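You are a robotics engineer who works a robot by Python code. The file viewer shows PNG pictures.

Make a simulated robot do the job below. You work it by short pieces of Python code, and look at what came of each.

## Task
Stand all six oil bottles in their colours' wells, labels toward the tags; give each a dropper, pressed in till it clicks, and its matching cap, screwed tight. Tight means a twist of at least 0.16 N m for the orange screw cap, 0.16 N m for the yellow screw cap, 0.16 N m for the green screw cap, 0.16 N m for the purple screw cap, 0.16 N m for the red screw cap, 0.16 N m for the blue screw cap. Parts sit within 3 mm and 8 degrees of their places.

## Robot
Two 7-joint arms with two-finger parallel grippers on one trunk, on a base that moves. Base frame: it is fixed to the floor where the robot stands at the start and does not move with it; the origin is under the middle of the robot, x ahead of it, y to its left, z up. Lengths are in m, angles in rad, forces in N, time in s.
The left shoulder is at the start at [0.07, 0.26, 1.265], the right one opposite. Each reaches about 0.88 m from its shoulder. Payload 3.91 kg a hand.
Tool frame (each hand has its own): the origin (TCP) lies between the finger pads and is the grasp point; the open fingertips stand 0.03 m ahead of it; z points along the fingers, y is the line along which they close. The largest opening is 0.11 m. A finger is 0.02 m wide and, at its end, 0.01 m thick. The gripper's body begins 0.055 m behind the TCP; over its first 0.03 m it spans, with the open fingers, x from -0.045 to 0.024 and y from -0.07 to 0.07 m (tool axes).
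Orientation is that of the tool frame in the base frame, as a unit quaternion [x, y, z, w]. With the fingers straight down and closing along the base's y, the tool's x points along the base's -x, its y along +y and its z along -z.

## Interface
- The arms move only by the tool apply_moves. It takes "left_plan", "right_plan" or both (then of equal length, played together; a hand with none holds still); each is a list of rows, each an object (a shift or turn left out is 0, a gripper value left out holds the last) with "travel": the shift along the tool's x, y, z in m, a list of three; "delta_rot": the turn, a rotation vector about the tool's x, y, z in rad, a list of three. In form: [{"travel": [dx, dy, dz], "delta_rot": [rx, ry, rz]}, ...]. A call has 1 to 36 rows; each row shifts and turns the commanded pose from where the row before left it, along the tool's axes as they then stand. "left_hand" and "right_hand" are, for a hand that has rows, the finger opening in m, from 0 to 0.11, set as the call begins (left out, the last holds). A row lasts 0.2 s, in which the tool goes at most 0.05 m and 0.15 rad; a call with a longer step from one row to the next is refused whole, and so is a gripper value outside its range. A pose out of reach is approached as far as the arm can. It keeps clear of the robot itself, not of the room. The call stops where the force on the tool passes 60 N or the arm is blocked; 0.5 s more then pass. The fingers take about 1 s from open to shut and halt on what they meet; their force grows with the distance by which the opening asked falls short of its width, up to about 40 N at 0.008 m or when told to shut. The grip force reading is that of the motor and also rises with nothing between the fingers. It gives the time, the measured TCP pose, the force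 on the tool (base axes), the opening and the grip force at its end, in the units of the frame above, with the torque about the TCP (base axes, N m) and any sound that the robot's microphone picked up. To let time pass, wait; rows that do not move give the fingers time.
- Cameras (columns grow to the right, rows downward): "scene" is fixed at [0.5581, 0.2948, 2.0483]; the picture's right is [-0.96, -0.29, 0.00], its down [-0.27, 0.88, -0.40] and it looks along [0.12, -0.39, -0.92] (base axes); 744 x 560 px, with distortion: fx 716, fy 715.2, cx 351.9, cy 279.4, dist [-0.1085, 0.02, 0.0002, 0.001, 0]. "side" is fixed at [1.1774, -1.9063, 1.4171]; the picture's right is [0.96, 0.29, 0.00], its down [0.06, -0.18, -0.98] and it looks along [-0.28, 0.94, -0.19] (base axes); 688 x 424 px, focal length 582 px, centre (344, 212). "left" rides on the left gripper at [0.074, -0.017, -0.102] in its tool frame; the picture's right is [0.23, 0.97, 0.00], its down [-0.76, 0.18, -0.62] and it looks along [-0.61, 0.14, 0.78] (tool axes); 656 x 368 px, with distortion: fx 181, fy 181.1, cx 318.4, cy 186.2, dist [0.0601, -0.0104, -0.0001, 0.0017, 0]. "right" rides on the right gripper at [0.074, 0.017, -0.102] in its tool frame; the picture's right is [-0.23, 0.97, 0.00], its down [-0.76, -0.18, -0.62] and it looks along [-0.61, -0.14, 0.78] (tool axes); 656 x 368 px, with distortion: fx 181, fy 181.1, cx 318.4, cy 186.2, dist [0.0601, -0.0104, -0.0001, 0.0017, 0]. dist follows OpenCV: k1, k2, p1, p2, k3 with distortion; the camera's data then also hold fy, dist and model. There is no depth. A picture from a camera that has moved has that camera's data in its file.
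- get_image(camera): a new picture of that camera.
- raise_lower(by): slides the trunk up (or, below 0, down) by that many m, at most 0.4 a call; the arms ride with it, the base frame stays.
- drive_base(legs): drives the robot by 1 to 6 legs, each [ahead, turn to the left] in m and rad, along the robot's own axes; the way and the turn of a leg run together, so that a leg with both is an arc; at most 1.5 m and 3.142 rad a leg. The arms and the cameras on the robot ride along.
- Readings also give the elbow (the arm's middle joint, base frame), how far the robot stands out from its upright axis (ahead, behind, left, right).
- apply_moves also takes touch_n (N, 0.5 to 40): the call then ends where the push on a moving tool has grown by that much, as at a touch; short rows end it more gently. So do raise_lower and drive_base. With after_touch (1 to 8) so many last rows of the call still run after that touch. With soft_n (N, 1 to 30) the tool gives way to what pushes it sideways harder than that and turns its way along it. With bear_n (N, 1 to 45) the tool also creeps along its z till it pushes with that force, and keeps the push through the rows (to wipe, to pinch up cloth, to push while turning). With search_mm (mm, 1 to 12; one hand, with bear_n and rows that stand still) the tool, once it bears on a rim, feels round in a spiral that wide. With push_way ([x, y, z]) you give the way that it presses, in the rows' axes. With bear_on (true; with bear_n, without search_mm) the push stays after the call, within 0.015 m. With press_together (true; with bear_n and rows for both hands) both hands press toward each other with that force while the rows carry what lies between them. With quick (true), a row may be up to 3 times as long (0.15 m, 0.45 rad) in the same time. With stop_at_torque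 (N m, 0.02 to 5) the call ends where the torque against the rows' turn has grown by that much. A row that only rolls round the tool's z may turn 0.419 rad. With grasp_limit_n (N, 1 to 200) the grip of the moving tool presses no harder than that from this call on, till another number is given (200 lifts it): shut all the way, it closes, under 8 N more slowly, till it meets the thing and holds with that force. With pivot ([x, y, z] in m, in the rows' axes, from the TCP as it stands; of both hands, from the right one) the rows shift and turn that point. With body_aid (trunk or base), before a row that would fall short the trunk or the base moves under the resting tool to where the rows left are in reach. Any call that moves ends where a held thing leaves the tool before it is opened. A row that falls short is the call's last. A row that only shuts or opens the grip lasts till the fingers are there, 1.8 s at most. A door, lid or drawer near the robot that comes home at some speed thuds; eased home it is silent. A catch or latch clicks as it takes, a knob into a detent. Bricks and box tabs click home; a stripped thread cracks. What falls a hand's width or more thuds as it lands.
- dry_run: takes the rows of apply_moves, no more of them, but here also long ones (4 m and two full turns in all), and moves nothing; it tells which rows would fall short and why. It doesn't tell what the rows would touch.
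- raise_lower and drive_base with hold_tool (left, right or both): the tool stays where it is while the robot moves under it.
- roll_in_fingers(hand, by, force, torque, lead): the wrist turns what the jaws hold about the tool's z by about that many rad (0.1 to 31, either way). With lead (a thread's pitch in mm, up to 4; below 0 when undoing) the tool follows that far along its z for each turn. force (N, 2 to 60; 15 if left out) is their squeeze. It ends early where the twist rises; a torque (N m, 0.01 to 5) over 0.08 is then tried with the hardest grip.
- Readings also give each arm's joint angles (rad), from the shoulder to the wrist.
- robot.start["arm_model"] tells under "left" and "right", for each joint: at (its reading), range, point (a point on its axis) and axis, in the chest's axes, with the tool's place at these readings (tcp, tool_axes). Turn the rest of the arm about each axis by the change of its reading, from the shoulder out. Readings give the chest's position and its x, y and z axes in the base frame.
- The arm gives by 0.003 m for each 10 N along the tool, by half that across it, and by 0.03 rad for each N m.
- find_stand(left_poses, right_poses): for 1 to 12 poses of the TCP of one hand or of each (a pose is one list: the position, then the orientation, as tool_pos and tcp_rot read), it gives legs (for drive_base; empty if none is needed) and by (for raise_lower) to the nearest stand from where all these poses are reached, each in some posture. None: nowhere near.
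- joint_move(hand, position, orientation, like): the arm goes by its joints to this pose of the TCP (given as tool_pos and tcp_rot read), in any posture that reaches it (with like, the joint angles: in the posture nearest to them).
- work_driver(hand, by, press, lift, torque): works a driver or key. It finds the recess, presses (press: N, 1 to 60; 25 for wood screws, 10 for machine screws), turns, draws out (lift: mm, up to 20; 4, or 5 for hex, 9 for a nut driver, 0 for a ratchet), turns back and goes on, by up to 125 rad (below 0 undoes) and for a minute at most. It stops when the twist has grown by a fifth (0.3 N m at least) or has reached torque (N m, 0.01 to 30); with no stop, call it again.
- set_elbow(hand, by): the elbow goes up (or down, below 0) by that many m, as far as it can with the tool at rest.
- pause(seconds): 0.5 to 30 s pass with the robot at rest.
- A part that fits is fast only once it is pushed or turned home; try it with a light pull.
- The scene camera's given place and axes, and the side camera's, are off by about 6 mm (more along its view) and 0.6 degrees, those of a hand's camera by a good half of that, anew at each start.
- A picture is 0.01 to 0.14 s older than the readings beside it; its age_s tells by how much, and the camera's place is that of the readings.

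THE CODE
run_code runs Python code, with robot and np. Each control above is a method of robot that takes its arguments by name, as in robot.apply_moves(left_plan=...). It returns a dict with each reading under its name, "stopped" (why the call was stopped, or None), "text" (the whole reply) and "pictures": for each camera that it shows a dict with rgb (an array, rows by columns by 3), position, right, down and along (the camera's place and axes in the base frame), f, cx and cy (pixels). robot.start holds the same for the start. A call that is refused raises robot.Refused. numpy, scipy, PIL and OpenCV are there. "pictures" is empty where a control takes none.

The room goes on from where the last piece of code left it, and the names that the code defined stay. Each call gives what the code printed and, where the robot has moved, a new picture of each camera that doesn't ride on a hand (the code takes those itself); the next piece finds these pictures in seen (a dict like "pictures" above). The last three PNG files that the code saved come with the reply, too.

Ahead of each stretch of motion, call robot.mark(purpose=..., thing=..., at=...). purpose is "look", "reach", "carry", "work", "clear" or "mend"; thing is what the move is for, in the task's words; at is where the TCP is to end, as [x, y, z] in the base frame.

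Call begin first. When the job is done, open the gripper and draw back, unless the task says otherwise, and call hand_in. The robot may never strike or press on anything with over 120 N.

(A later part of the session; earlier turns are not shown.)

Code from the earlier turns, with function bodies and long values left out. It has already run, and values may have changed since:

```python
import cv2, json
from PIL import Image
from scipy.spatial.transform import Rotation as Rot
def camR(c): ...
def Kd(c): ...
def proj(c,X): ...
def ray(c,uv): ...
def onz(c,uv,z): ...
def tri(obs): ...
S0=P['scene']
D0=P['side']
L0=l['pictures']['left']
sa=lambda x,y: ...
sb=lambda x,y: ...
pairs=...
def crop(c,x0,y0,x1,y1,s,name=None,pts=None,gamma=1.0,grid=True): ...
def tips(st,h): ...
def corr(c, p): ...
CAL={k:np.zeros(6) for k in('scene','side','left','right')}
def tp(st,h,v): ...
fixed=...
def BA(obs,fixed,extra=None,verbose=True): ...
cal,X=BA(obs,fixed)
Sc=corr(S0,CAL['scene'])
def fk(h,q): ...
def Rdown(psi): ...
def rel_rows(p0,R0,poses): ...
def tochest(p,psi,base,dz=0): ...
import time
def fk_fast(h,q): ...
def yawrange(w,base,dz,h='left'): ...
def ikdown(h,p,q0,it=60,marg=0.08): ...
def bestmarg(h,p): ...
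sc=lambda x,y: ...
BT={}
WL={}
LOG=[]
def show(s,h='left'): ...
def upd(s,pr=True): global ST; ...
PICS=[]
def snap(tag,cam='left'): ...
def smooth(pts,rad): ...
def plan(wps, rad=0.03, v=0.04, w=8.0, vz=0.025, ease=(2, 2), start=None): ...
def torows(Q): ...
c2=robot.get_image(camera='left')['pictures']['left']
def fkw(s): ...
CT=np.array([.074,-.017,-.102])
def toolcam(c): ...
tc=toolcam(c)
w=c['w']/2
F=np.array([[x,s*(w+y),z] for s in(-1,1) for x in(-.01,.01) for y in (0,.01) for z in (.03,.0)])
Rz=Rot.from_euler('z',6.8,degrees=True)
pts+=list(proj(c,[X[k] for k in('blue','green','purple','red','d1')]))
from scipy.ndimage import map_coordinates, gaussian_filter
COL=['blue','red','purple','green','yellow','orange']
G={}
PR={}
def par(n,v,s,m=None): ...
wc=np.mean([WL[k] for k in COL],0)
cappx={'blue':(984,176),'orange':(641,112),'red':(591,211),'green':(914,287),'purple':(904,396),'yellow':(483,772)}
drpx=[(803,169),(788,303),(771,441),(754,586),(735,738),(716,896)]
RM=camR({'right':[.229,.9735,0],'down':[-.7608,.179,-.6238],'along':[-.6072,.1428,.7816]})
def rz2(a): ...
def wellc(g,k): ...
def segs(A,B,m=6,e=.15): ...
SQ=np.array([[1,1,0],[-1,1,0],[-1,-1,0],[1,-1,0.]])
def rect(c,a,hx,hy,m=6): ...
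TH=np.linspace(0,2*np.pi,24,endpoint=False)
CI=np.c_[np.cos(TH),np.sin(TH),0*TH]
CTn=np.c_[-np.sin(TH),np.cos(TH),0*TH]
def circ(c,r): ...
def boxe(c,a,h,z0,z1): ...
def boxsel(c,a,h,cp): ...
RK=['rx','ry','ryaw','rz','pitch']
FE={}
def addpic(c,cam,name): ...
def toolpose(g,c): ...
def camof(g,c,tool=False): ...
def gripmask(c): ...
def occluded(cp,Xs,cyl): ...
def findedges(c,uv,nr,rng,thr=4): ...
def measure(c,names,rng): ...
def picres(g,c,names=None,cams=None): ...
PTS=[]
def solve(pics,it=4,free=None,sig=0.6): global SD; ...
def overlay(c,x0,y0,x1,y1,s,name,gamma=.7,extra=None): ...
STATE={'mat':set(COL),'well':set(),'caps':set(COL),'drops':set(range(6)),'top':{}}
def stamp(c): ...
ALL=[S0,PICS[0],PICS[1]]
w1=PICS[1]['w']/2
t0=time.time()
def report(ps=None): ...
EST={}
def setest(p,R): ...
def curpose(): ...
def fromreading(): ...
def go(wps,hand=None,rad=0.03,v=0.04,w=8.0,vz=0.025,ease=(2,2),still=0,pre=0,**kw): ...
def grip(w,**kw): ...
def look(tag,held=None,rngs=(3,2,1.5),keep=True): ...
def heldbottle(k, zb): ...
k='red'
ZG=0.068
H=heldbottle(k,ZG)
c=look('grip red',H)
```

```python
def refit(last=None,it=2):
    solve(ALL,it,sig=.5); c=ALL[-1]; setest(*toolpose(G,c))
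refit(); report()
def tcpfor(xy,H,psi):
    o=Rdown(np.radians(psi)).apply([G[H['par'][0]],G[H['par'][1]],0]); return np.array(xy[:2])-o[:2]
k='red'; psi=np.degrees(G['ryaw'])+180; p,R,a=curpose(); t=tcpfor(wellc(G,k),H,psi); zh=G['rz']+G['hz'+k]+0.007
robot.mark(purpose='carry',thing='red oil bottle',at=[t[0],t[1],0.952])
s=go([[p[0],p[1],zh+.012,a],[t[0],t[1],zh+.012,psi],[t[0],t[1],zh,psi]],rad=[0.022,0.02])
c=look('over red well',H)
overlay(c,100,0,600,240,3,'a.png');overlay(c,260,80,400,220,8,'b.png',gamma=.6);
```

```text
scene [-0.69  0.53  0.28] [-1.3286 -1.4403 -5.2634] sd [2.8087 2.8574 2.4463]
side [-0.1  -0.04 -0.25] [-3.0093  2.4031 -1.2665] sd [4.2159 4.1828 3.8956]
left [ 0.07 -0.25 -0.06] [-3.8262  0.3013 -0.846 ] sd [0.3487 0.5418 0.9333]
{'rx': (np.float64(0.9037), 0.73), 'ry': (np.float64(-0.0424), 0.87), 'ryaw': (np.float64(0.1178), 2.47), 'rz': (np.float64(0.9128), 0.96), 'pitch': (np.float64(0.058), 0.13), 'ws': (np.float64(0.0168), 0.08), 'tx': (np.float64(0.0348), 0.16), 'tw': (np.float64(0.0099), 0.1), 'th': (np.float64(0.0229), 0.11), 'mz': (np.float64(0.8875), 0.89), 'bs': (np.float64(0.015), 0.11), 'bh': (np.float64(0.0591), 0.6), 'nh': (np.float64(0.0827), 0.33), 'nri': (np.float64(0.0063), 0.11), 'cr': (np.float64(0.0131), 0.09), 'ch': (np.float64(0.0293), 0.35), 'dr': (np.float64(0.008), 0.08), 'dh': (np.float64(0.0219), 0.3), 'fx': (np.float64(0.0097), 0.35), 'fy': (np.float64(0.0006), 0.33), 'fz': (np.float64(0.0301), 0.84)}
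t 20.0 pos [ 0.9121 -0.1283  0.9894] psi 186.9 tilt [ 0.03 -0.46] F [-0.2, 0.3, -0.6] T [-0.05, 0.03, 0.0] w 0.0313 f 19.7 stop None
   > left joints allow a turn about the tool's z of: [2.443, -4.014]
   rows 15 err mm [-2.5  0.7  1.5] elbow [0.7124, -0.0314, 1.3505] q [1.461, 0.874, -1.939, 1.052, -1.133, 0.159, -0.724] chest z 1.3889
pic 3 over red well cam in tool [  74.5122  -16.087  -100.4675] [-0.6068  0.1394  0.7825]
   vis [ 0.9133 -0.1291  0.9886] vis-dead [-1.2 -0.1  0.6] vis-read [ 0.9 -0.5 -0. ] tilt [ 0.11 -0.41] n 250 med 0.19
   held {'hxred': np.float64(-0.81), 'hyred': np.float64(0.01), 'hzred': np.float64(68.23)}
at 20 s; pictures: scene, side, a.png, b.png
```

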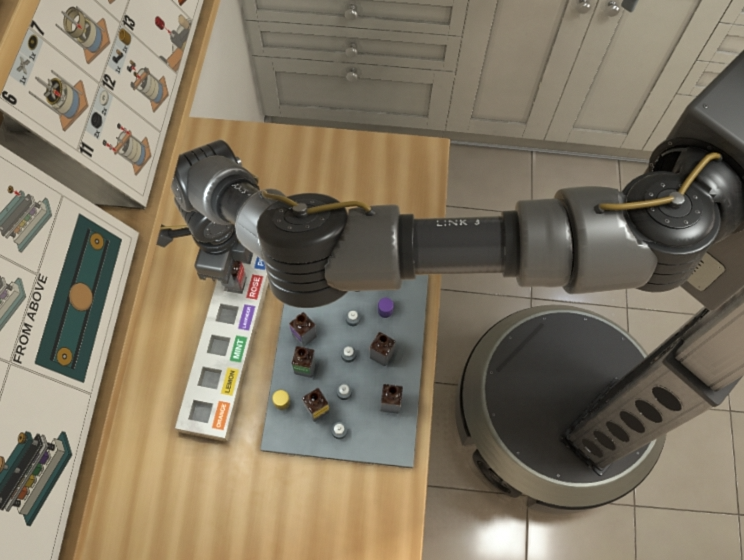

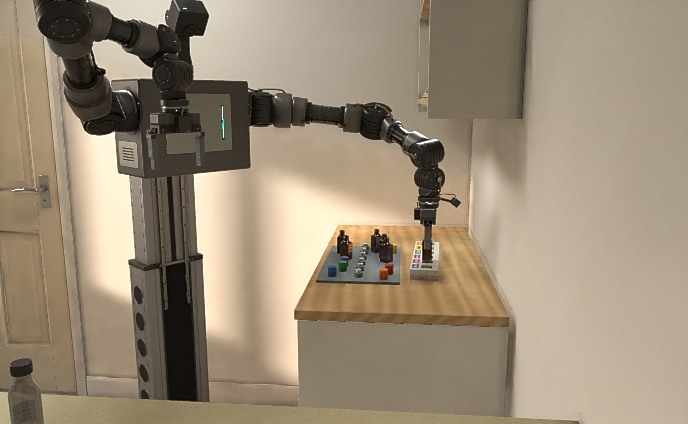

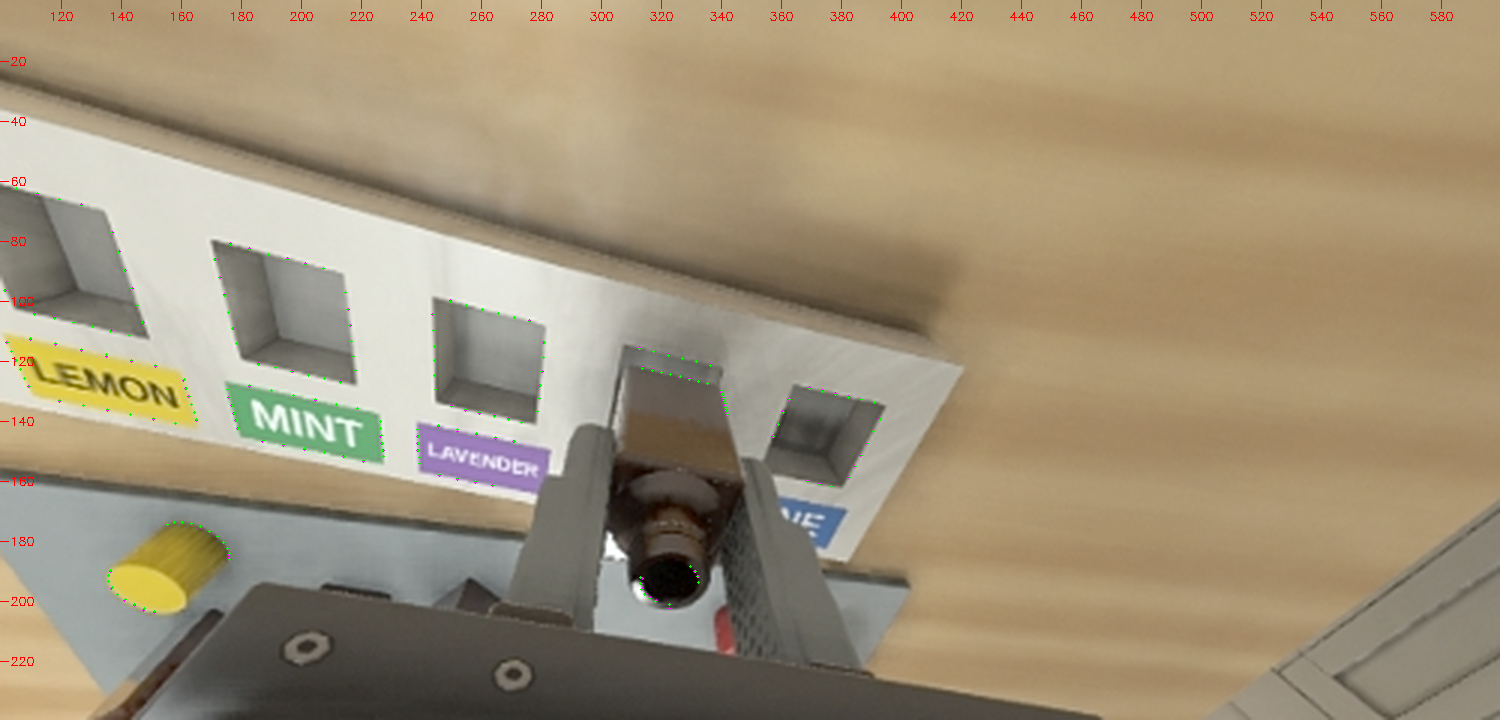

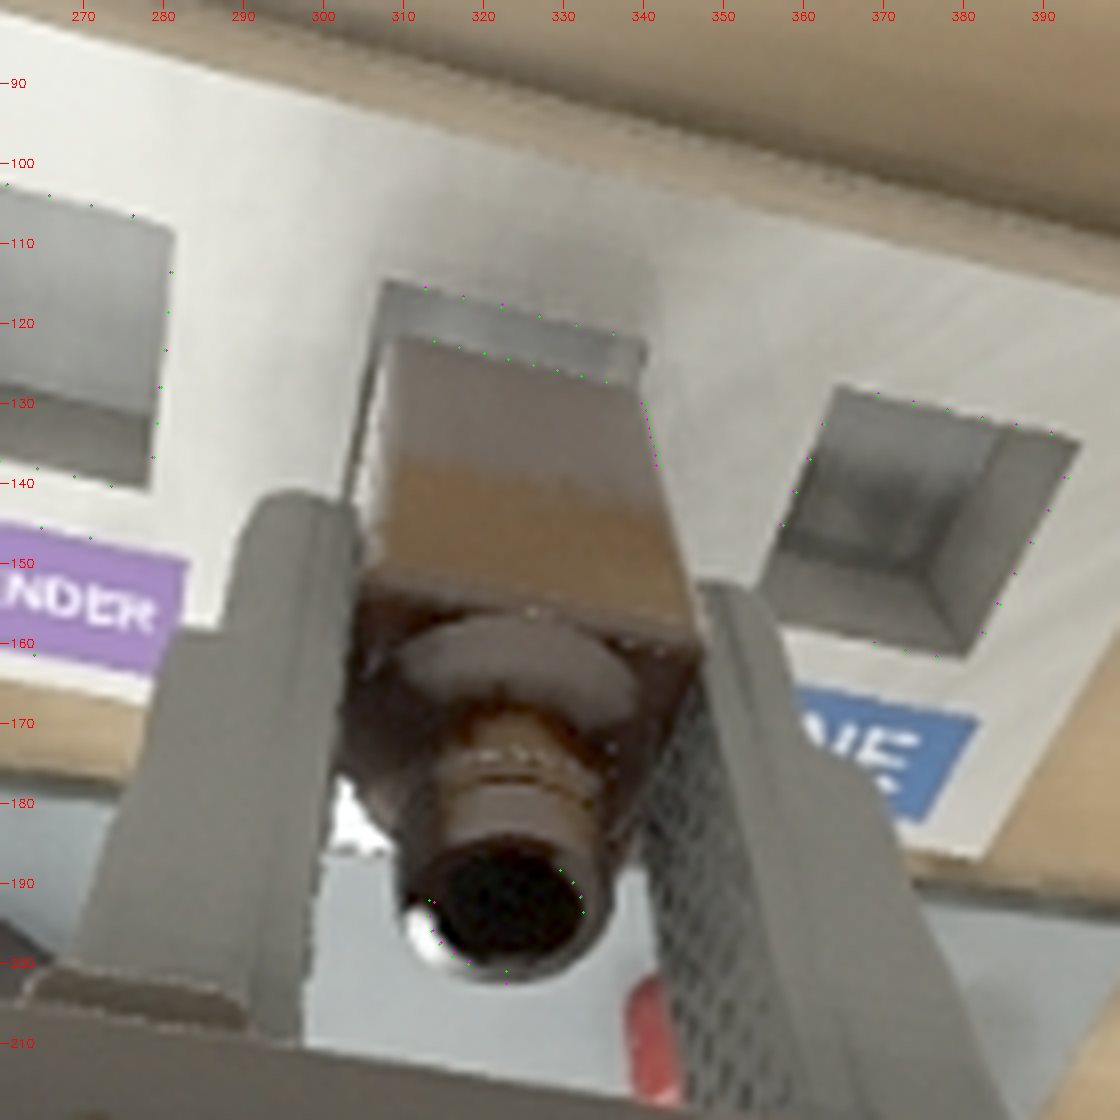

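```python
refit(); report()
c=PICS[-1]; cm=camof(G,c)
for kk,uv in(('green',(192.3,111.7)),('yellow',(125.5,96)),):
    q=wellc(G,kk)+rz2(G['ryaw'])@[-G['ws'],G['ws'],0]; zs=np.linspace(.87,.9,301)
    e=np.linalg.norm(proj(cm,np.c_[np.tile(q[:2],(301,1)),zs])-uv,axis=1); print('floor',zs[e.argmin()],e.min())
def setdown(k,H,psi,zfloor):
    t=tcpfor(wellc(G,k),H,psi); p,R,a=curpose(); print('corr mm',((t-p[:2])*1000).round(1))
    return go([[t[0],t[1],G['rz']+G['hz'+k]+.003,psi],[t[0],t[1],zfloor+G['hz'+k]-.002,psi]],rad=.001,v=.005,vz=.005,ease=(0,1),touch_n=4)
s=setdown('red',H,np.degrees(G['ryaw'])+180,G['rz']-.028)
c=look('red seated',H); print('foot z',EST['p'][2]-G['hzred'])
overlay(c,100,0,600,240,3,'a.png');
```

```text
scene [-0.7   0.52  0.31] [-1.2153 -1.1622 -4.4445] sd [2.7706 2.8048 2.2351]
side [-0.1  -0.04 -0.26] [-3.1752  2.2095 -0.6383] sd [4.1953 4.1751 3.8466]
left [ 0.02 -0.28 -0.07] [-3.8101  0.456  -0.6677] sd [0.3189 0.4969 0.7778]
{'rx': (np.float64(0.9033), 0.57), 'ry': (np.float64(-0.0423), 0.54), 'ryaw': (np.float64(0.1188), 1.95), 'rz': (np.float64(0.9127), 0.82), 'pitch': (np.float64(0.058), 0.11), 'ws': (np.float64(0.0168), 0.06), 'tx': (np.float64(0.0349), 0.13), 'tw': (np.float64(0.0099), 0.09), 'th': (np.float64(0.0229), 0.1), 'mz': (np.float64(0.8876), 0.78), 'bs': (np.float64(0.0149), 0.1), 'bh': (np.float64(0.0591), 0.59), 'nh': (np.float64(0.0826), 0.31), 'nri': (np.float64(0.0062), 0.1), 'cr': (np.float64(0.0131), 0.09), 'ch': (np.float64(0.0293), 0.34), 'dr': (np.float64(0.008), 0.08), 'dh': (np.float64(0.0219), 0.3), 'fx': (np.float64(0.0097), 0.34), 'fy': (np.float64(0.0006), 0.32), 'fz': (np.float64(0.0301), 0.79)}
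floor 0.8899 0.4763741563487904
floor 0.8897 0.3934725233675594
corr mm [1.4 0.3]
t 22.4 pos [ 0.9153 -0.1287  0.9559] psi 187.0 tilt [-0.01  0.11] F [-0.7, -0.1, -0.4] T [-0.01, 0.05, 0.01] w 0.0313 f 18.9 stop stopped in row 9 (left hand): the force on the tool changed by as much as was asked; the commanded pose now lies on the row's line, as far along as the tool got
   > left joints allow a turn about the tool's z of: [2.443, -4.189]
   > stopped in row 9 (left hand): the force on the tool changed by as much as was asked; the commanded pose now lies on the row's line, as far along as the tool got
   rows 9 err mm [ 1.  -0.1  5. ] elbow [0.7155, -0.0457, 1.3277] q [1.388, 0.824, -1.95, 0.953, -1.077, 0.182, -0.752] chest z 1.3888
pic 4 red seated cam in tool [  73.5999  -17.772  -101.8557] [-0.6079  0.14    0.7816]
   vis [ 0.915  -0.1289  0.9563] vis-dead [-0.3 -0.2  0.4] vis-read [ 0.  -0.6  0.4] tilt [0.   0.08] n 201 med 0.21
   held {'hxred': np.float64(-0.23), 'hyred': np.float64(-0.06), 'hzred': np.float64(67.91)}
foot z 0.8883626208217769
at 22 s; pictures: scene, side, a.png
```

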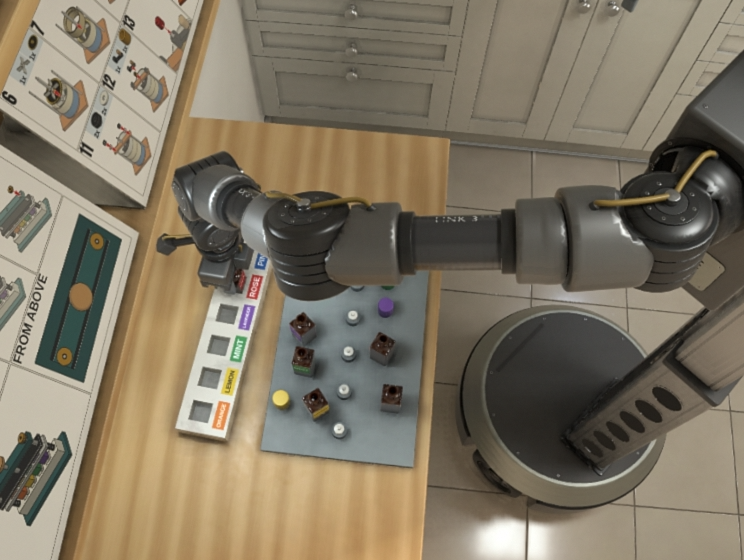

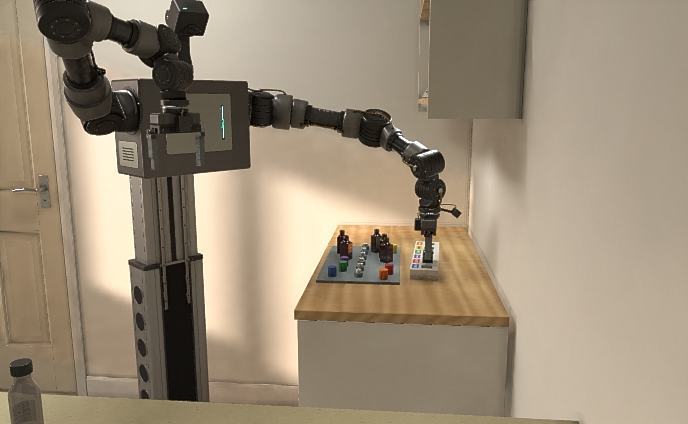

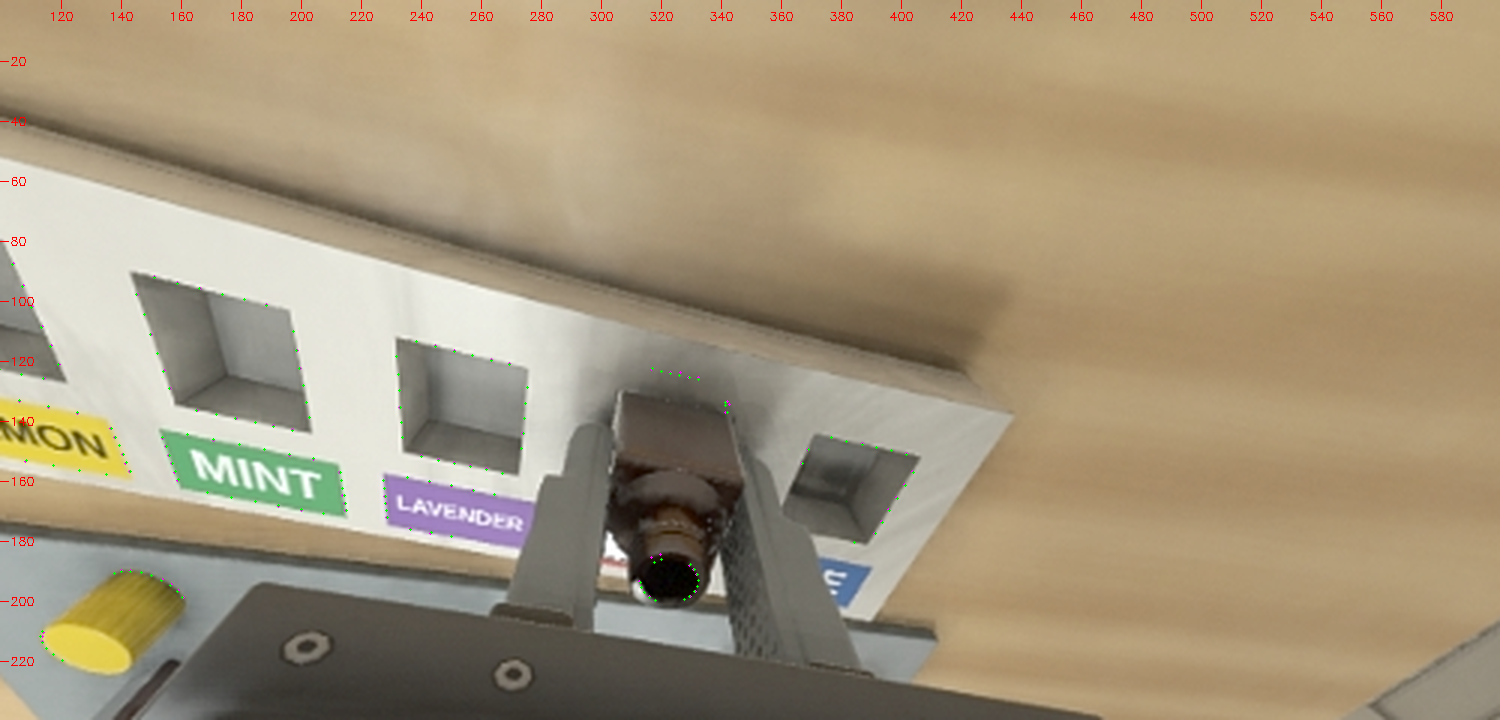

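```python
PICS[-1]['obs'].pop('Tbotred',None)
par('wd',.024,.001)
def nowinwell(k):
    w=wellc(G,k); par('wx'+k,w[0],.002);par('wy'+k,w[1],.002);par('wa'+k,G['ryaw'],.03)
    FE['wneck'+k]=(lambda g,k=k:circ([g['wx'+k],g['wy'+k],g['rz']-g['wd']+g['nh']],g['nri']),['wx'+k,'wy'+k,'rz','wd','nh','nri'],None)
    FE['wbot'+k]=(lambda g,k=k:boxe([g['wx'+k],g['wy'+k]],g['wa'+k],g['bs'],g['rz']+.008,g['rz']-g['wd']+g['bh']),['wx'+k,'wy'+k,'wa'+k,'bs','rz','wd','bh'],
        lambda g,cp,k=k:boxsel([g['wx'+k],g['wy'+k]],g['wa'+k],g['bs'],cp)&np.repeat([1,1,1,1,0,0,0,0,1,1,1,1],5).astype(bool))
    STATE['well'].add(k)
def sdbox(Pt,c,a,hx,hy,z0,z1):
    q=(Pt-[c[0],c[1],(z0+z1)/2])@rz2(a); d=np.abs(q)-[hx,hy,(z1-z0)/2]
    return np.linalg.norm(np.maximum(d,0),axis=1)+np.minimum(d.max(1),0)
def sdcyl(Pt,c,r,z0,z1):
    d=np.c_[np.hypot(Pt[:,0]-c[0],Pt[:,1]-c[1])-r,np.abs(Pt[:,2]-(z0+z1)/2)-(z1-z0)/2]
    return np.linalg.norm(np.maximum(d,0),axis=1)+np.minimum(d.max(1),0)
def clearance(D,w,heldpts=None,skip=()):
    F=[[x,s*(w/2+y),z] for s in(-1,1) for x in(-.01,0,.01) for z in np.arange(.03,-.056,-.005) for y in (0,.01 if z>.006 else .018)]
    F+=[[x,y,-.055] for x in np.linspace(-.045,.024,8) for y in np.linspace(-.07,.07,15)]
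    F=np.array(F+([] if heldpts is None else list(heldpts))); D=D[::2]
    Pt=np.vstack([Rdown(np.radians(d[3])).apply(F)+d[:3] for d in D]); o={}; mz=G['mz']; fz=G['rz']-G['wd']
    for k in STATE['mat']:
        c=[G['bx'+k],G['by'+k]]; o['bot'+k]=min(sdbox(Pt,c,G['ba'+k],.015,.015,mz,mz+.06).min(),sdcyl(Pt,c,.0095,mz,mz+.083).min())
    for k in STATE['well']:
        c=[G['wx'+k],G['wy'+k]]; tp_=STATE['top'].get(k); o['w'+k]=min(sdbox(Pt,c,G['wa'+k],.015,.015,fz,fz+.06).min(),sdcyl(Pt,c,.0132 if tp_=='cap' else .0095,fz,fz+TOPH.get(tp_,.083)).min())
    for k in STATE['caps']: o['cap'+k]=sdcyl(Pt,[G['cx'+k],G['cy'+k]],.0132,mz,mz+.03).min()
    for i in range(6): o[f'drop{i}']=min(sdcyl(Pt,[G[f'dx{i}'],G[f'dy{i}']],.013,mz,mz+.012).min(),sdcyl(Pt,[G[f'dx{i}'],G[f'dy{i}']],.008,mz,mz+.027).min() if i in STATE['drops'] else 1)
    o['rack']=sdbox(Pt,[G['rx']-.008,G['ry']],G['ryaw'],.045,.181,.87,G['rz']).min()
    r=sorted((v,k) for k,v in o.items() if k not in skip); print('   clear',[(k,round(v*1000,1)) for v,k in r[:4]]); return r[0][0]
TOPH={'drop':.095,'cap':.10}
def botpts(H): return np.array([[a*.015,b*.015,G[H['par'][2]]-z] for a in(-1,-.5,0,.5,1) for b in(-1,-.5,0,.5,1) for z in(0,.01,.02,.04,.06)])
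def checked(wps,w,heldpts=None,skip=(),minc=.004,**kw):
    Q,D=plan(wps,**{k:v for k,v in kw.items() if k in('rad','v','w','vz','ease')})
    assert clearance(D,w,heldpts,skip)>minc
    t=robot.dry_run(left_plan=torows(Q))['text']; assert t.startswith('every row'),t
    return go(wps,**kw)
def fetch(k,psi,ztravel=1.017,via=()):
    p,R,a=curpose(); b=np.array([G['bx'+k],G['by'+k]])
    robot.mark(purpose='reach',thing=k+' oil bottle',at=[b[0],b[1],G['mz']+ZG])
    s=checked([[p[0],p[1],ztravel,a],*via,[b[0],b[1],ztravel,psi],[b[0],b[1],G['mz']+ZG,psi]],.046,rad=.018,hand=.046,pre=1,ease=(1,2))
    assert not s['stopped']
    s=grip(0.0); assert .028<s['left_gripper_width']<.034
    STATE['mat'].discard(k); H=heldbottle(k,ZG); look('grip '+k,H); return H
def carry(H,psi,zup=.012,via=()):
    k=H['k']; p,R,a=curpose(); t=tcpfor(wellc(G,k),H,psi); zh=G['rz']+G['hz'+k]+0.007
    robot.mark(purpose='carry',thing=k+' oil bottle',at=[t[0],t[1],0.956])
    s=checked([[p[0],p[1],zh+zup,a],*via,[t[0],t[1],zh+.012,psi],[t[0],t[1],zh,psi]],.031,botpts(H),rad=0.02)
    assert not s['stopped']
    return look('over %s well'%k,H)
nowinwell('red')
H=fetch('purple',np.degrees(G['bapurple'])+180)
overlay(PICS[-1],100,0,600,240,3,'a.png')
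c=carry(H,np.degrees(G['ryaw'])+270)
overlay(c,100,0,600,240,3,'b.png');
```

```text
clear [('wred', np.float64(7.6)), ('botpurple', np.float64(8.0)), ('rack', np.float64(13.6)), ('botgreen', np.float64(13.9))]
t 25.4 pos [ 0.7691 -0.0805  0.9569] psi 149.3 tilt [-0.08  0.14] F [-0.5, 0.1, 0.1] T [0.02, 0.02, -0.03] w 0.0465 f 0.1 stop None
   > left joints allow a turn about the tool's z of: [1.92, -4.189]
   rows 12 err mm [-1.8  0.8  1.3] elbow [0.6599, 0.078, 1.3508] q [1.422, 1.197, -2.009, 1.717, -1.007, -0.133, -1.114] chest z 1.3876
t 26.4 pos [ 0.7707 -0.0811  0.9575] psi 149.3 tilt [-0.11  0.03] F [-0.3, 1.1, 0.2] T [-0.01, 0.01, -0.02] w 0.0317 f 18.1 stop None
   > left joints allow a turn about the tool's z of: [1.92, -4.189]
pic 5 grip purple cam in tool [  74.0254  -16.3968 -101.1517] [-0.607   0.1423  0.7819]
   vis [ 0.7712 -0.0818  0.9563] vis-dead [ 0.3 -0.5  0.7] vis-read [ 0.7 -0.4 -0.8] tilt [-0.13 -0.03] n 295 med 0.16
   held {'hxpurple': np.float64(-0.35), 'hypurple': np.float64(-0.21), 'hzpurple': np.float64(67.8)}
   clear [('rack', np.float64(7.1)), ('botgreen', np.float64(14.8)), ('wred', np.float64(24.8)), ('drop3', np.float64(52.5))]
t 30.8 pos [ 0.9069 -0.0695  0.9874] psi 276.7 tilt [0.07 0.25] F [0.4, 0.1, -0.3] T [-0.01, 0.0, 0.04] w 0.0313 f 18.3 stop None
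   > left joints allow a turn about the tool's z of: [4.014, -2.443]
   rows 20 err mm [ 0.   1.3 -0.1] elbow [0.7007, 0.0094, 1.3355] q [1.372, 0.986, -1.759, 1.028, -1.213, 0.082, 0.684] chest z 1.3864
pic 6 over purple well cam in tool [  73.5394  -16.1722 -100.8224] [-0.6072  0.1376  0.7825]
   vis [ 0.9071 -0.0696  0.9872] vis-dead [ 0.2  1.1 -0.4] vis-read [-0.   0.1  0.4] tilt [-0.08  0.25] n 247 med 0.12
   held {'hxpurple': np.float64(-0.44), 'hypurple': np.float64(0.08), 'hzpurple': np.float64(67.89)}
at 31 s; pictures: scene, side, a.png, b.png
```

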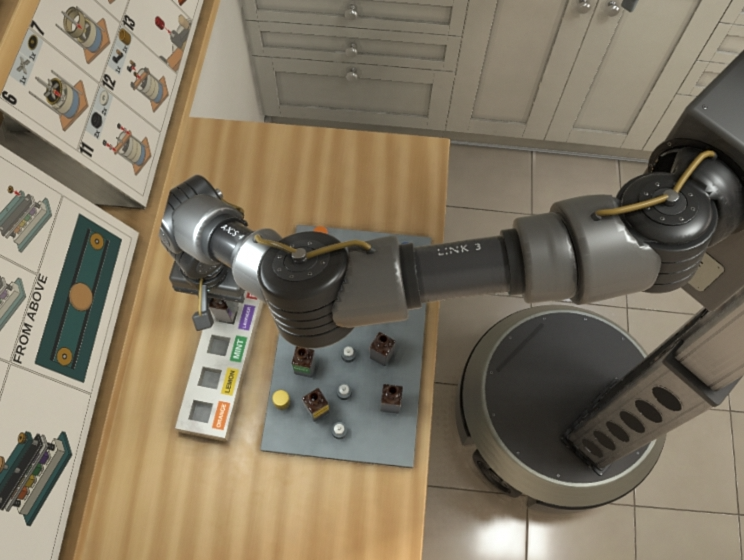

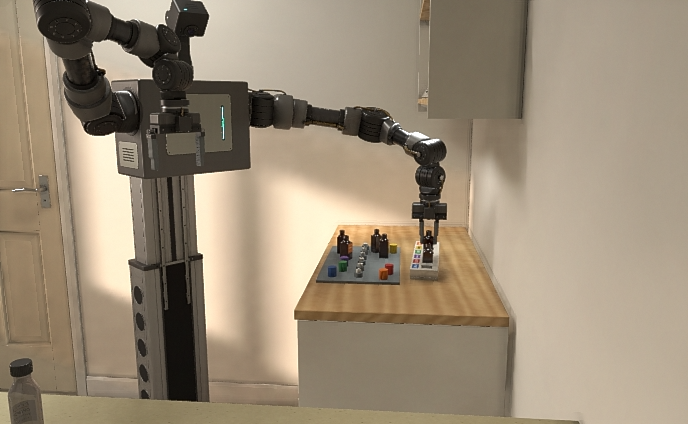

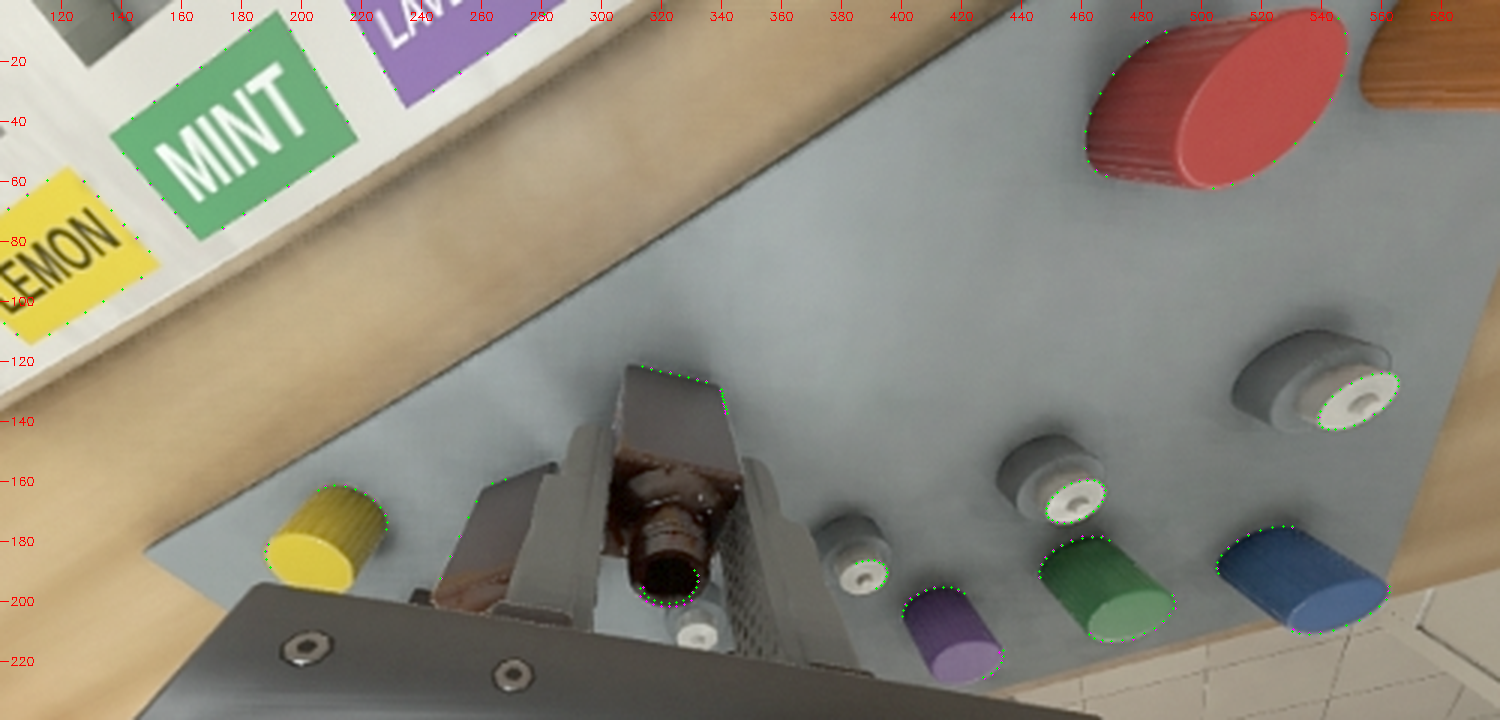

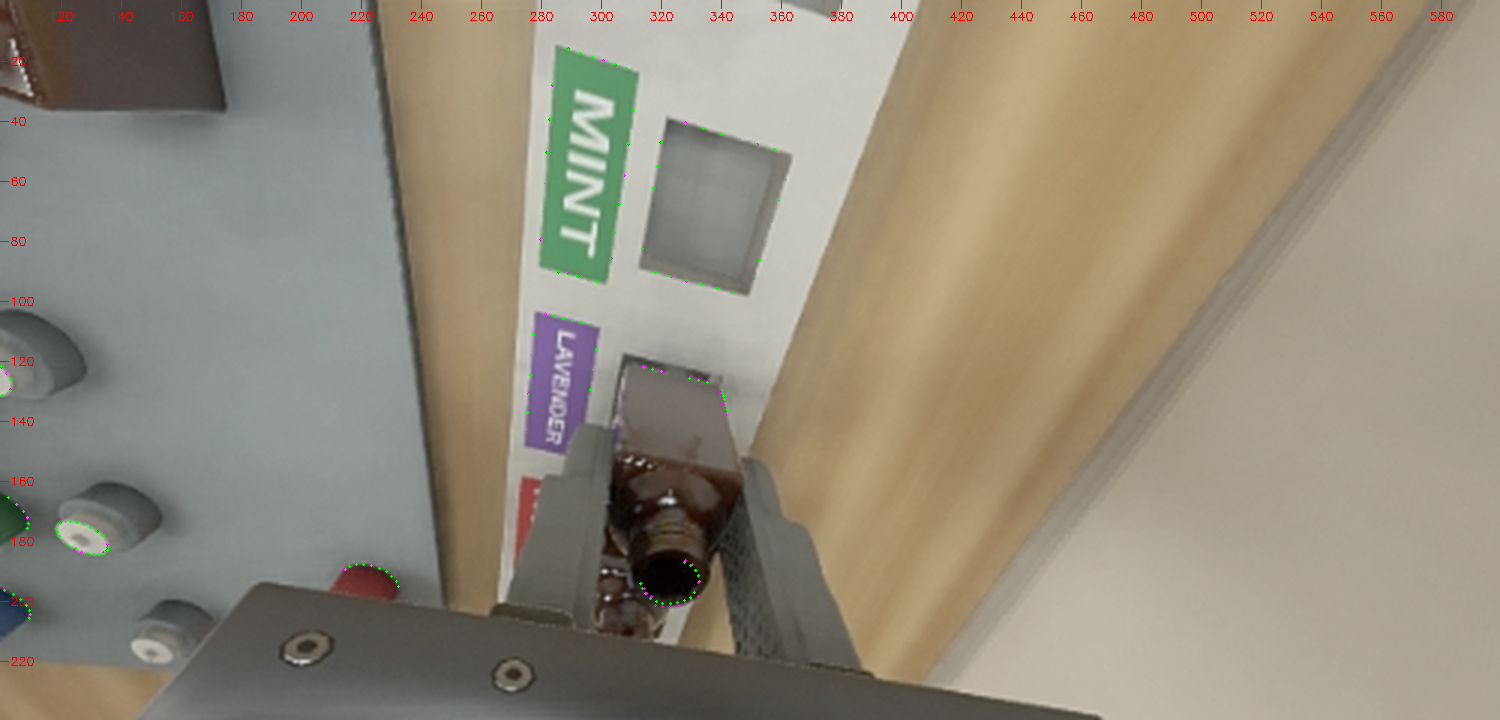

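```python
def seat(H,psi):
    k=H['k']; refit(it=1)
    s=setdown(k,H,psi,G['rz']-G['wd']-.002)
    H2=dict(H,feat=['Tneck'+k],par=[])
    c=look(k+' seated',H2); foot=EST['p'][2]-G['hz'+k]; print('   foot below rack top mm %.1f'%((G['rz']-foot)*1000))
    assert G['rz']-foot>.0215
    nowinwell(k)
seat(H,np.degrees(G['ryaw'])+270)
H=fetch('green',np.degrees(G['bagreen'])+180)
overlay(PICS[-1],100,0,600,240,3,'a.png')
c=carry(H,np.degrees(G['ryaw'])+270)
overlay(c,100,0,600,240,3,'b.png');
```

```text
corr mm [-0.3 -1.3]
t 33.0 pos [ 0.9056 -0.0696  0.9586] psi 277.1 tilt [ 0.09 -0.08] F [0.3, 0.1, -1.4] T [0.04, -0.01, 0.01] w 0.0313 f 18.0 stop stopped in row 8 (left hand): the force on the tool changed by as much as was asked; the commanded pose now lies on the row's line, as far along as the tool got
   > left joints allow a turn about the tool's z of: [4.014, -2.618]
   > stopped in row 8 (left hand): the force on the tool changed by as much as was asked; the commanded pose now lies on the row's line, as far along as the tool got
   rows 8 err mm [-1.1  1.2  6.1] elbow [0.7005, -0.0001, 1.3172] q [1.304, 0.956, -1.754, 0.974, -1.148, 0.094, 0.675] chest z 1.3863
pic 7 purple seated cam in tool [  73.5289  -16.8508 -100.1327] [-0.6079  0.1415  0.7813]
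   vis [ 0.9065 -0.0707  0.9573] vis-dead [ 0.9 -1.1 -1.3] vis-read [ 0.9 -0.8 -0.4] tilt [ 0.02 -0.15] n 184 med 0.12
   held {}
   foot below rack top mm 23.2
   clear [('wpurple', np.float64(7.8)), ('botgreen', np.float64(8.0)), ('rack', np.float64(14.6)), ('botyellow', np.float64(21.7))]
t 37.4 pos [ 0.7508 -0.0266  0.9561] psi 184.8 tilt [0.23 0.01] F [-0.2, -0.2, -0.4] T [-0.01, 0.0, 0.01] w 0.0463 f 0.0 stop None
   > left joints allow a turn about the tool's z of: [2.443, -3.665]
   rows 18 err mm [-0.2  0.3  0.7] elbow [0.6198, 0.1245, 1.3521] q [1.33, 1.351, -1.901, 1.761, -1.019, -0.157, -0.611] chest z 1.3828
t 38.4 pos [ 0.7506 -0.0263  0.9548] psi 184.8 tilt [0.23 0.01] F [0.1, -0.3, 0.4] T [0.04, -0.01, -0.03] w 0.0316 f 18.8 stop None
   > left joints allow a turn about the tool's z of: [2.443, -3.665]
pic 8 grip green cam in tool [  74.2025  -15.8449 -102.6069] [-0.6069  0.1404  0.7823]
   vis [ 0.7506 -0.0268  0.9551] vis-dead [-0.4  0.1 -0.3] vis-read [-0.2 -0.   0. ] tilt [0.23 0.07] n 163 med 0.16
   held {'hxgreen': np.float64(0.5), 'hygreen': np.float64(0.0), 'hzgreen': np.float64(68.16)}
   clear [('rack', np.float64(7.1)), ('wpurple', np.float64(24.9)), ('botyellow', np.float64(26.5)), ('capyellow', np.float64(31.2))]
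t 41.7 pos [ 0.9007 -0.0139  0.9884] psi 277.0 tilt [-0.08 -0.09] F [0.7, -0.6, -1.1] T [-0.01, -0.01, 0.05] w 0.0314 f 18.6 stop None
   > left joints allow a turn about the tool's z of: [3.84, -2.618]
   rows 15 err mm [ 0.9 -0.1  0.6] elbow [0.6837, 0.0399, 1.3349] q [1.333, 1.072, -1.728, 1.0, -1.199, 0.098, 0.576] chest z 1.3895
pic 9 over green well cam in tool [  73.296   -18.1728 -101.0701] [-0.6063  0.1425  0.7824]
   vis [ 0.9006 -0.0142  0.9871] vis-dead [ 0.8 -0.4 -0.7] vis-read [ 0.4  0.  -0.8] tilt [0.01 0.01] n 226 med 0.13
   held {'hxgreen': np.float64(0.69), 'hygreen': np.float64(-0.12), 'hzgreen': np.float64(68.08)}
at 42 s; pictures: scene, side, a.png, b.png
```

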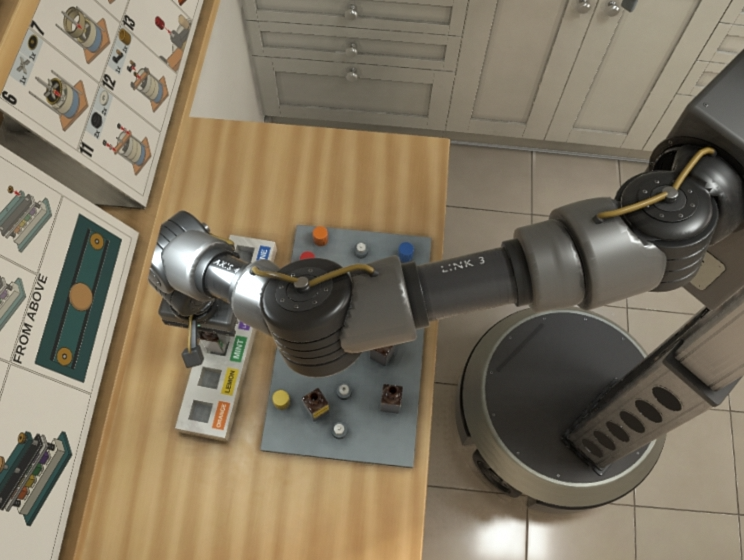

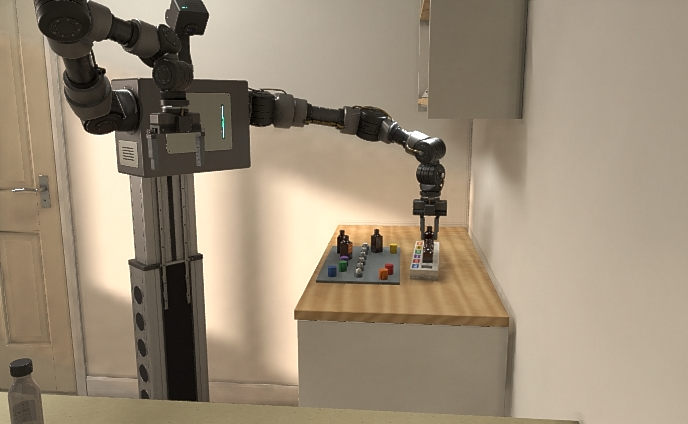

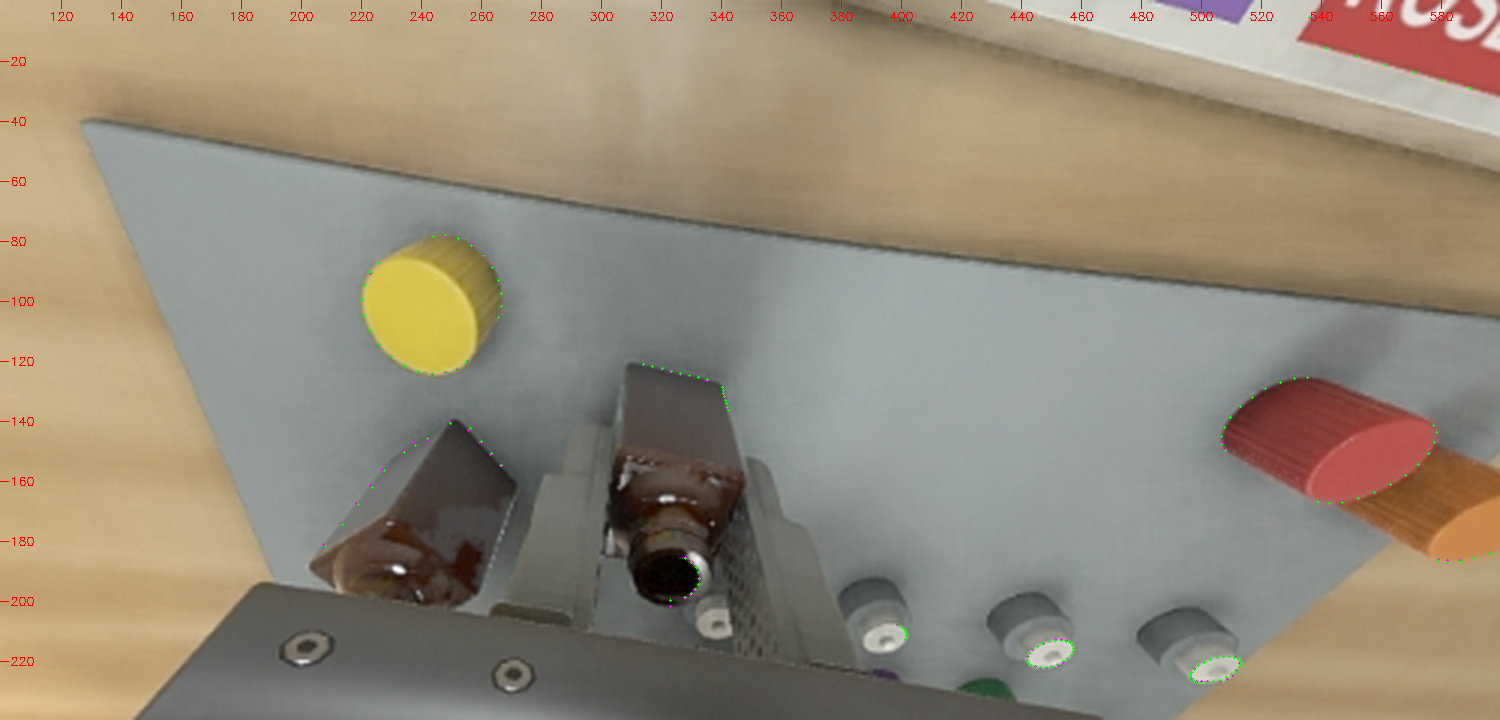

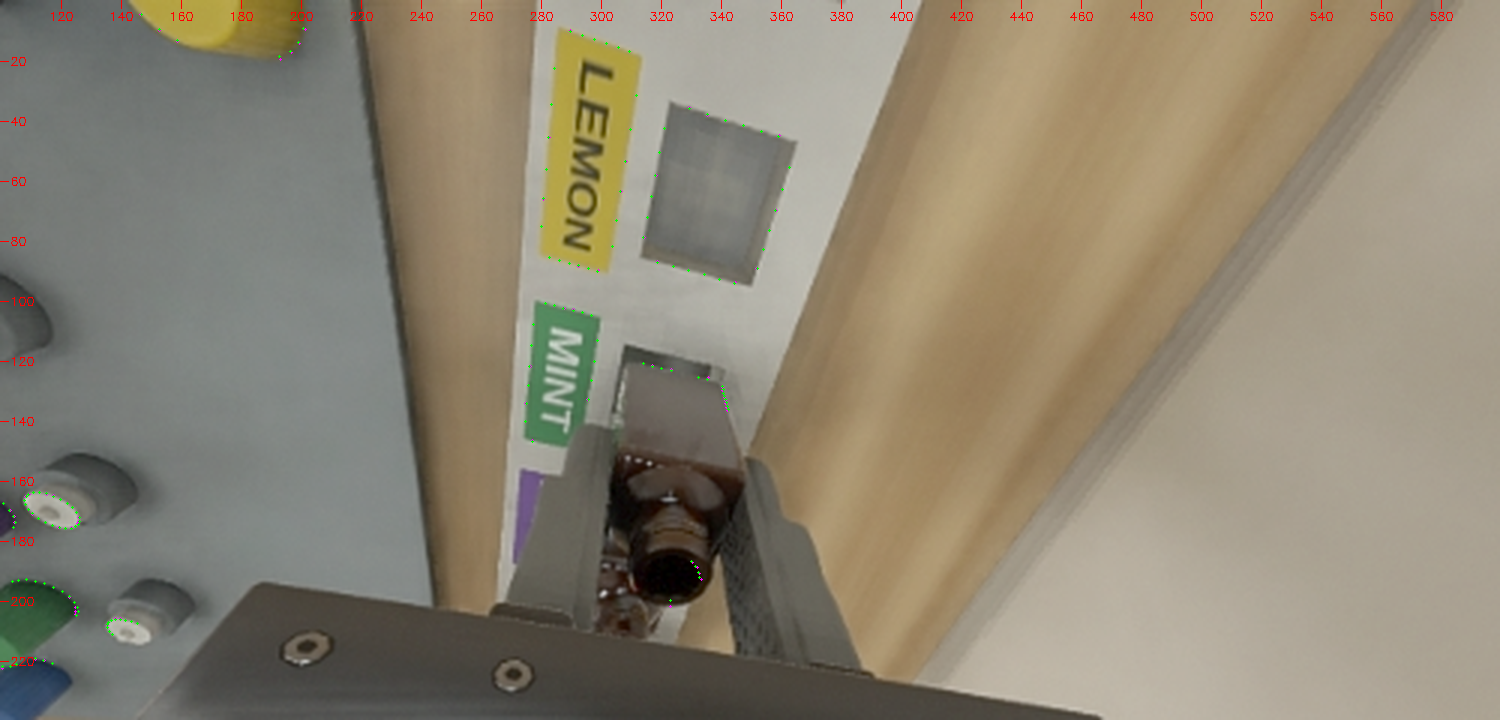

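```python
seat(H,np.degrees(G['ryaw'])+270)
H=fetch('yellow',np.degrees(G['bayellow'])+270)
overlay(PICS[-1],100,0,600,240,3,'a.png')
c=carry(H,np.degrees(G['ryaw'])+270,zup=.016)
overlay(c,100,0,600,240,3,'b.png');
```

```text
corr mm [-0.7  0.3]
t 44.0 pos [ 0.9002 -0.0148  0.9577] psi 276.8 tilt [ 0.09 -0.08] F [0.6, 0.5, -0.9] T [0.02, -0.02, -0.01] w 0.0314 f 17.8 stop stopped in row 8 (left hand): the force on the tool changed by as much as was asked; the commanded pose now lies on the row's line, as far along as the tool got
   > left joints allow a turn about the tool's z of: [3.84, -2.618]
   > stopped in row 8 (left hand): the force on the tool changed by as much as was asked; the commanded pose now lies on the row's line, as far along as the tool got
   rows 8 err mm [ 0.6 -1.   4.8] elbow [0.6853, 0.0315, 1.3172] q [1.262, 1.035, -1.73, 0.939, -1.131, 0.115, 0.56] chest z 1.3894
pic 10 green seated cam in tool [  75.0031  -17.7819 -101.136 ] [-0.6056  0.1425  0.7829]
   vis [ 0.8992 -0.0141  0.9565] vis-dead [-1.   0.7 -1.2] vis-read [-0.6  0.2 -0.7] tilt [0.11 0.02] n 179 med 0.11
   held {}
   foot below rack top mm 24.4
   clear [('wgreen', np.float64(7.5)), ('botyellow', np.float64(8.0)), ('rack', np.float64(13.7)), ('drop5', np.float64(15.7))]
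t 47.2 pos [0.7071 0.0371 0.9571] psi 227.9 tilt [-0.15  0.06] F [0.9, -0.5, -0.6] T [-0.01, -0.01, -0.01] w 0.0464 f 0.1 stop None
   > left joints allow a turn about the tool's z of: [2.967, -2.967]
   rows 13 err mm [-1.9  1.2  1.6] elbow [0.5728, 0.1653, 1.3642] q [1.138, 1.522, -1.785, 1.819, -0.944, -0.168, 0.01] chest z 1.3911
t 48.5 pos [0.7085 0.0373 0.9571] psi 227.9 tilt [-0.26  0.01] F [-0.1, 0.1, -0.5] T [0.0, 0.01, 0.02] w 0.0316 f 18.4 stop None
   > left joints allow a turn about the tool's z of: [2.967, -2.967]
pic 11 grip yellow cam in tool [  71.8529  -17.0139 -101.6466] [-0.6052  0.1453  0.7827]
   vis [0.7074 0.0365 0.9565] vis-dead [-1.6  0.6  0.9] vis-read [-0.5  0.  -0.4] tilt [-0.12 -0.01] n 205 med 0.13
   held {'hxyellow': np.float64(1.32), 'hyyellow': np.float64(-0.03), 'hzyellow': np.float64(67.59)}
   clear [('rack', np.float64(7.1)), ('capyellow', np.float64(16.4)), ('drop5', np.float64(19.8)), ('drop4', np.float64(25.0))]
t 51.3 pos [0.8938 0.0432 0.9871] psi 276.8 tilt [-0.07 -0.25] F [0.8, 0.0, -1.6] T [0.0, -0.01, 0.0] w 0.0316 f 18.2 stop None
   > left joints allow a turn about the tool's z of: [3.665, -2.793]
   rows 10 err mm [ 1.   0.2 -0.3] elbow [0.6694, 0.06, 1.3338] q [1.278, 1.129, -1.682, 0.901, -1.194, 0.134, 0.422] chest z 1.3926
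pic 12 over yellow well cam in tool [  73.5531  -16.6136 -100.9786] [-0.6068  0.1393  0.7825]
   vis [0.8941 0.0426 0.9856] vis-dead [ 1.3 -0.3 -1.7] vis-read [ 0.2 -0.4 -0.9] tilt [-0.11 -0.21] n 235 med 0.16
   held {'hxyellow': np.float64(0.71), 'hyyellow': np.float64(0.04), 'hzyellow': np.float64(67.8)}
at 51 s; pictures: scene, side, a.png, b.png
```

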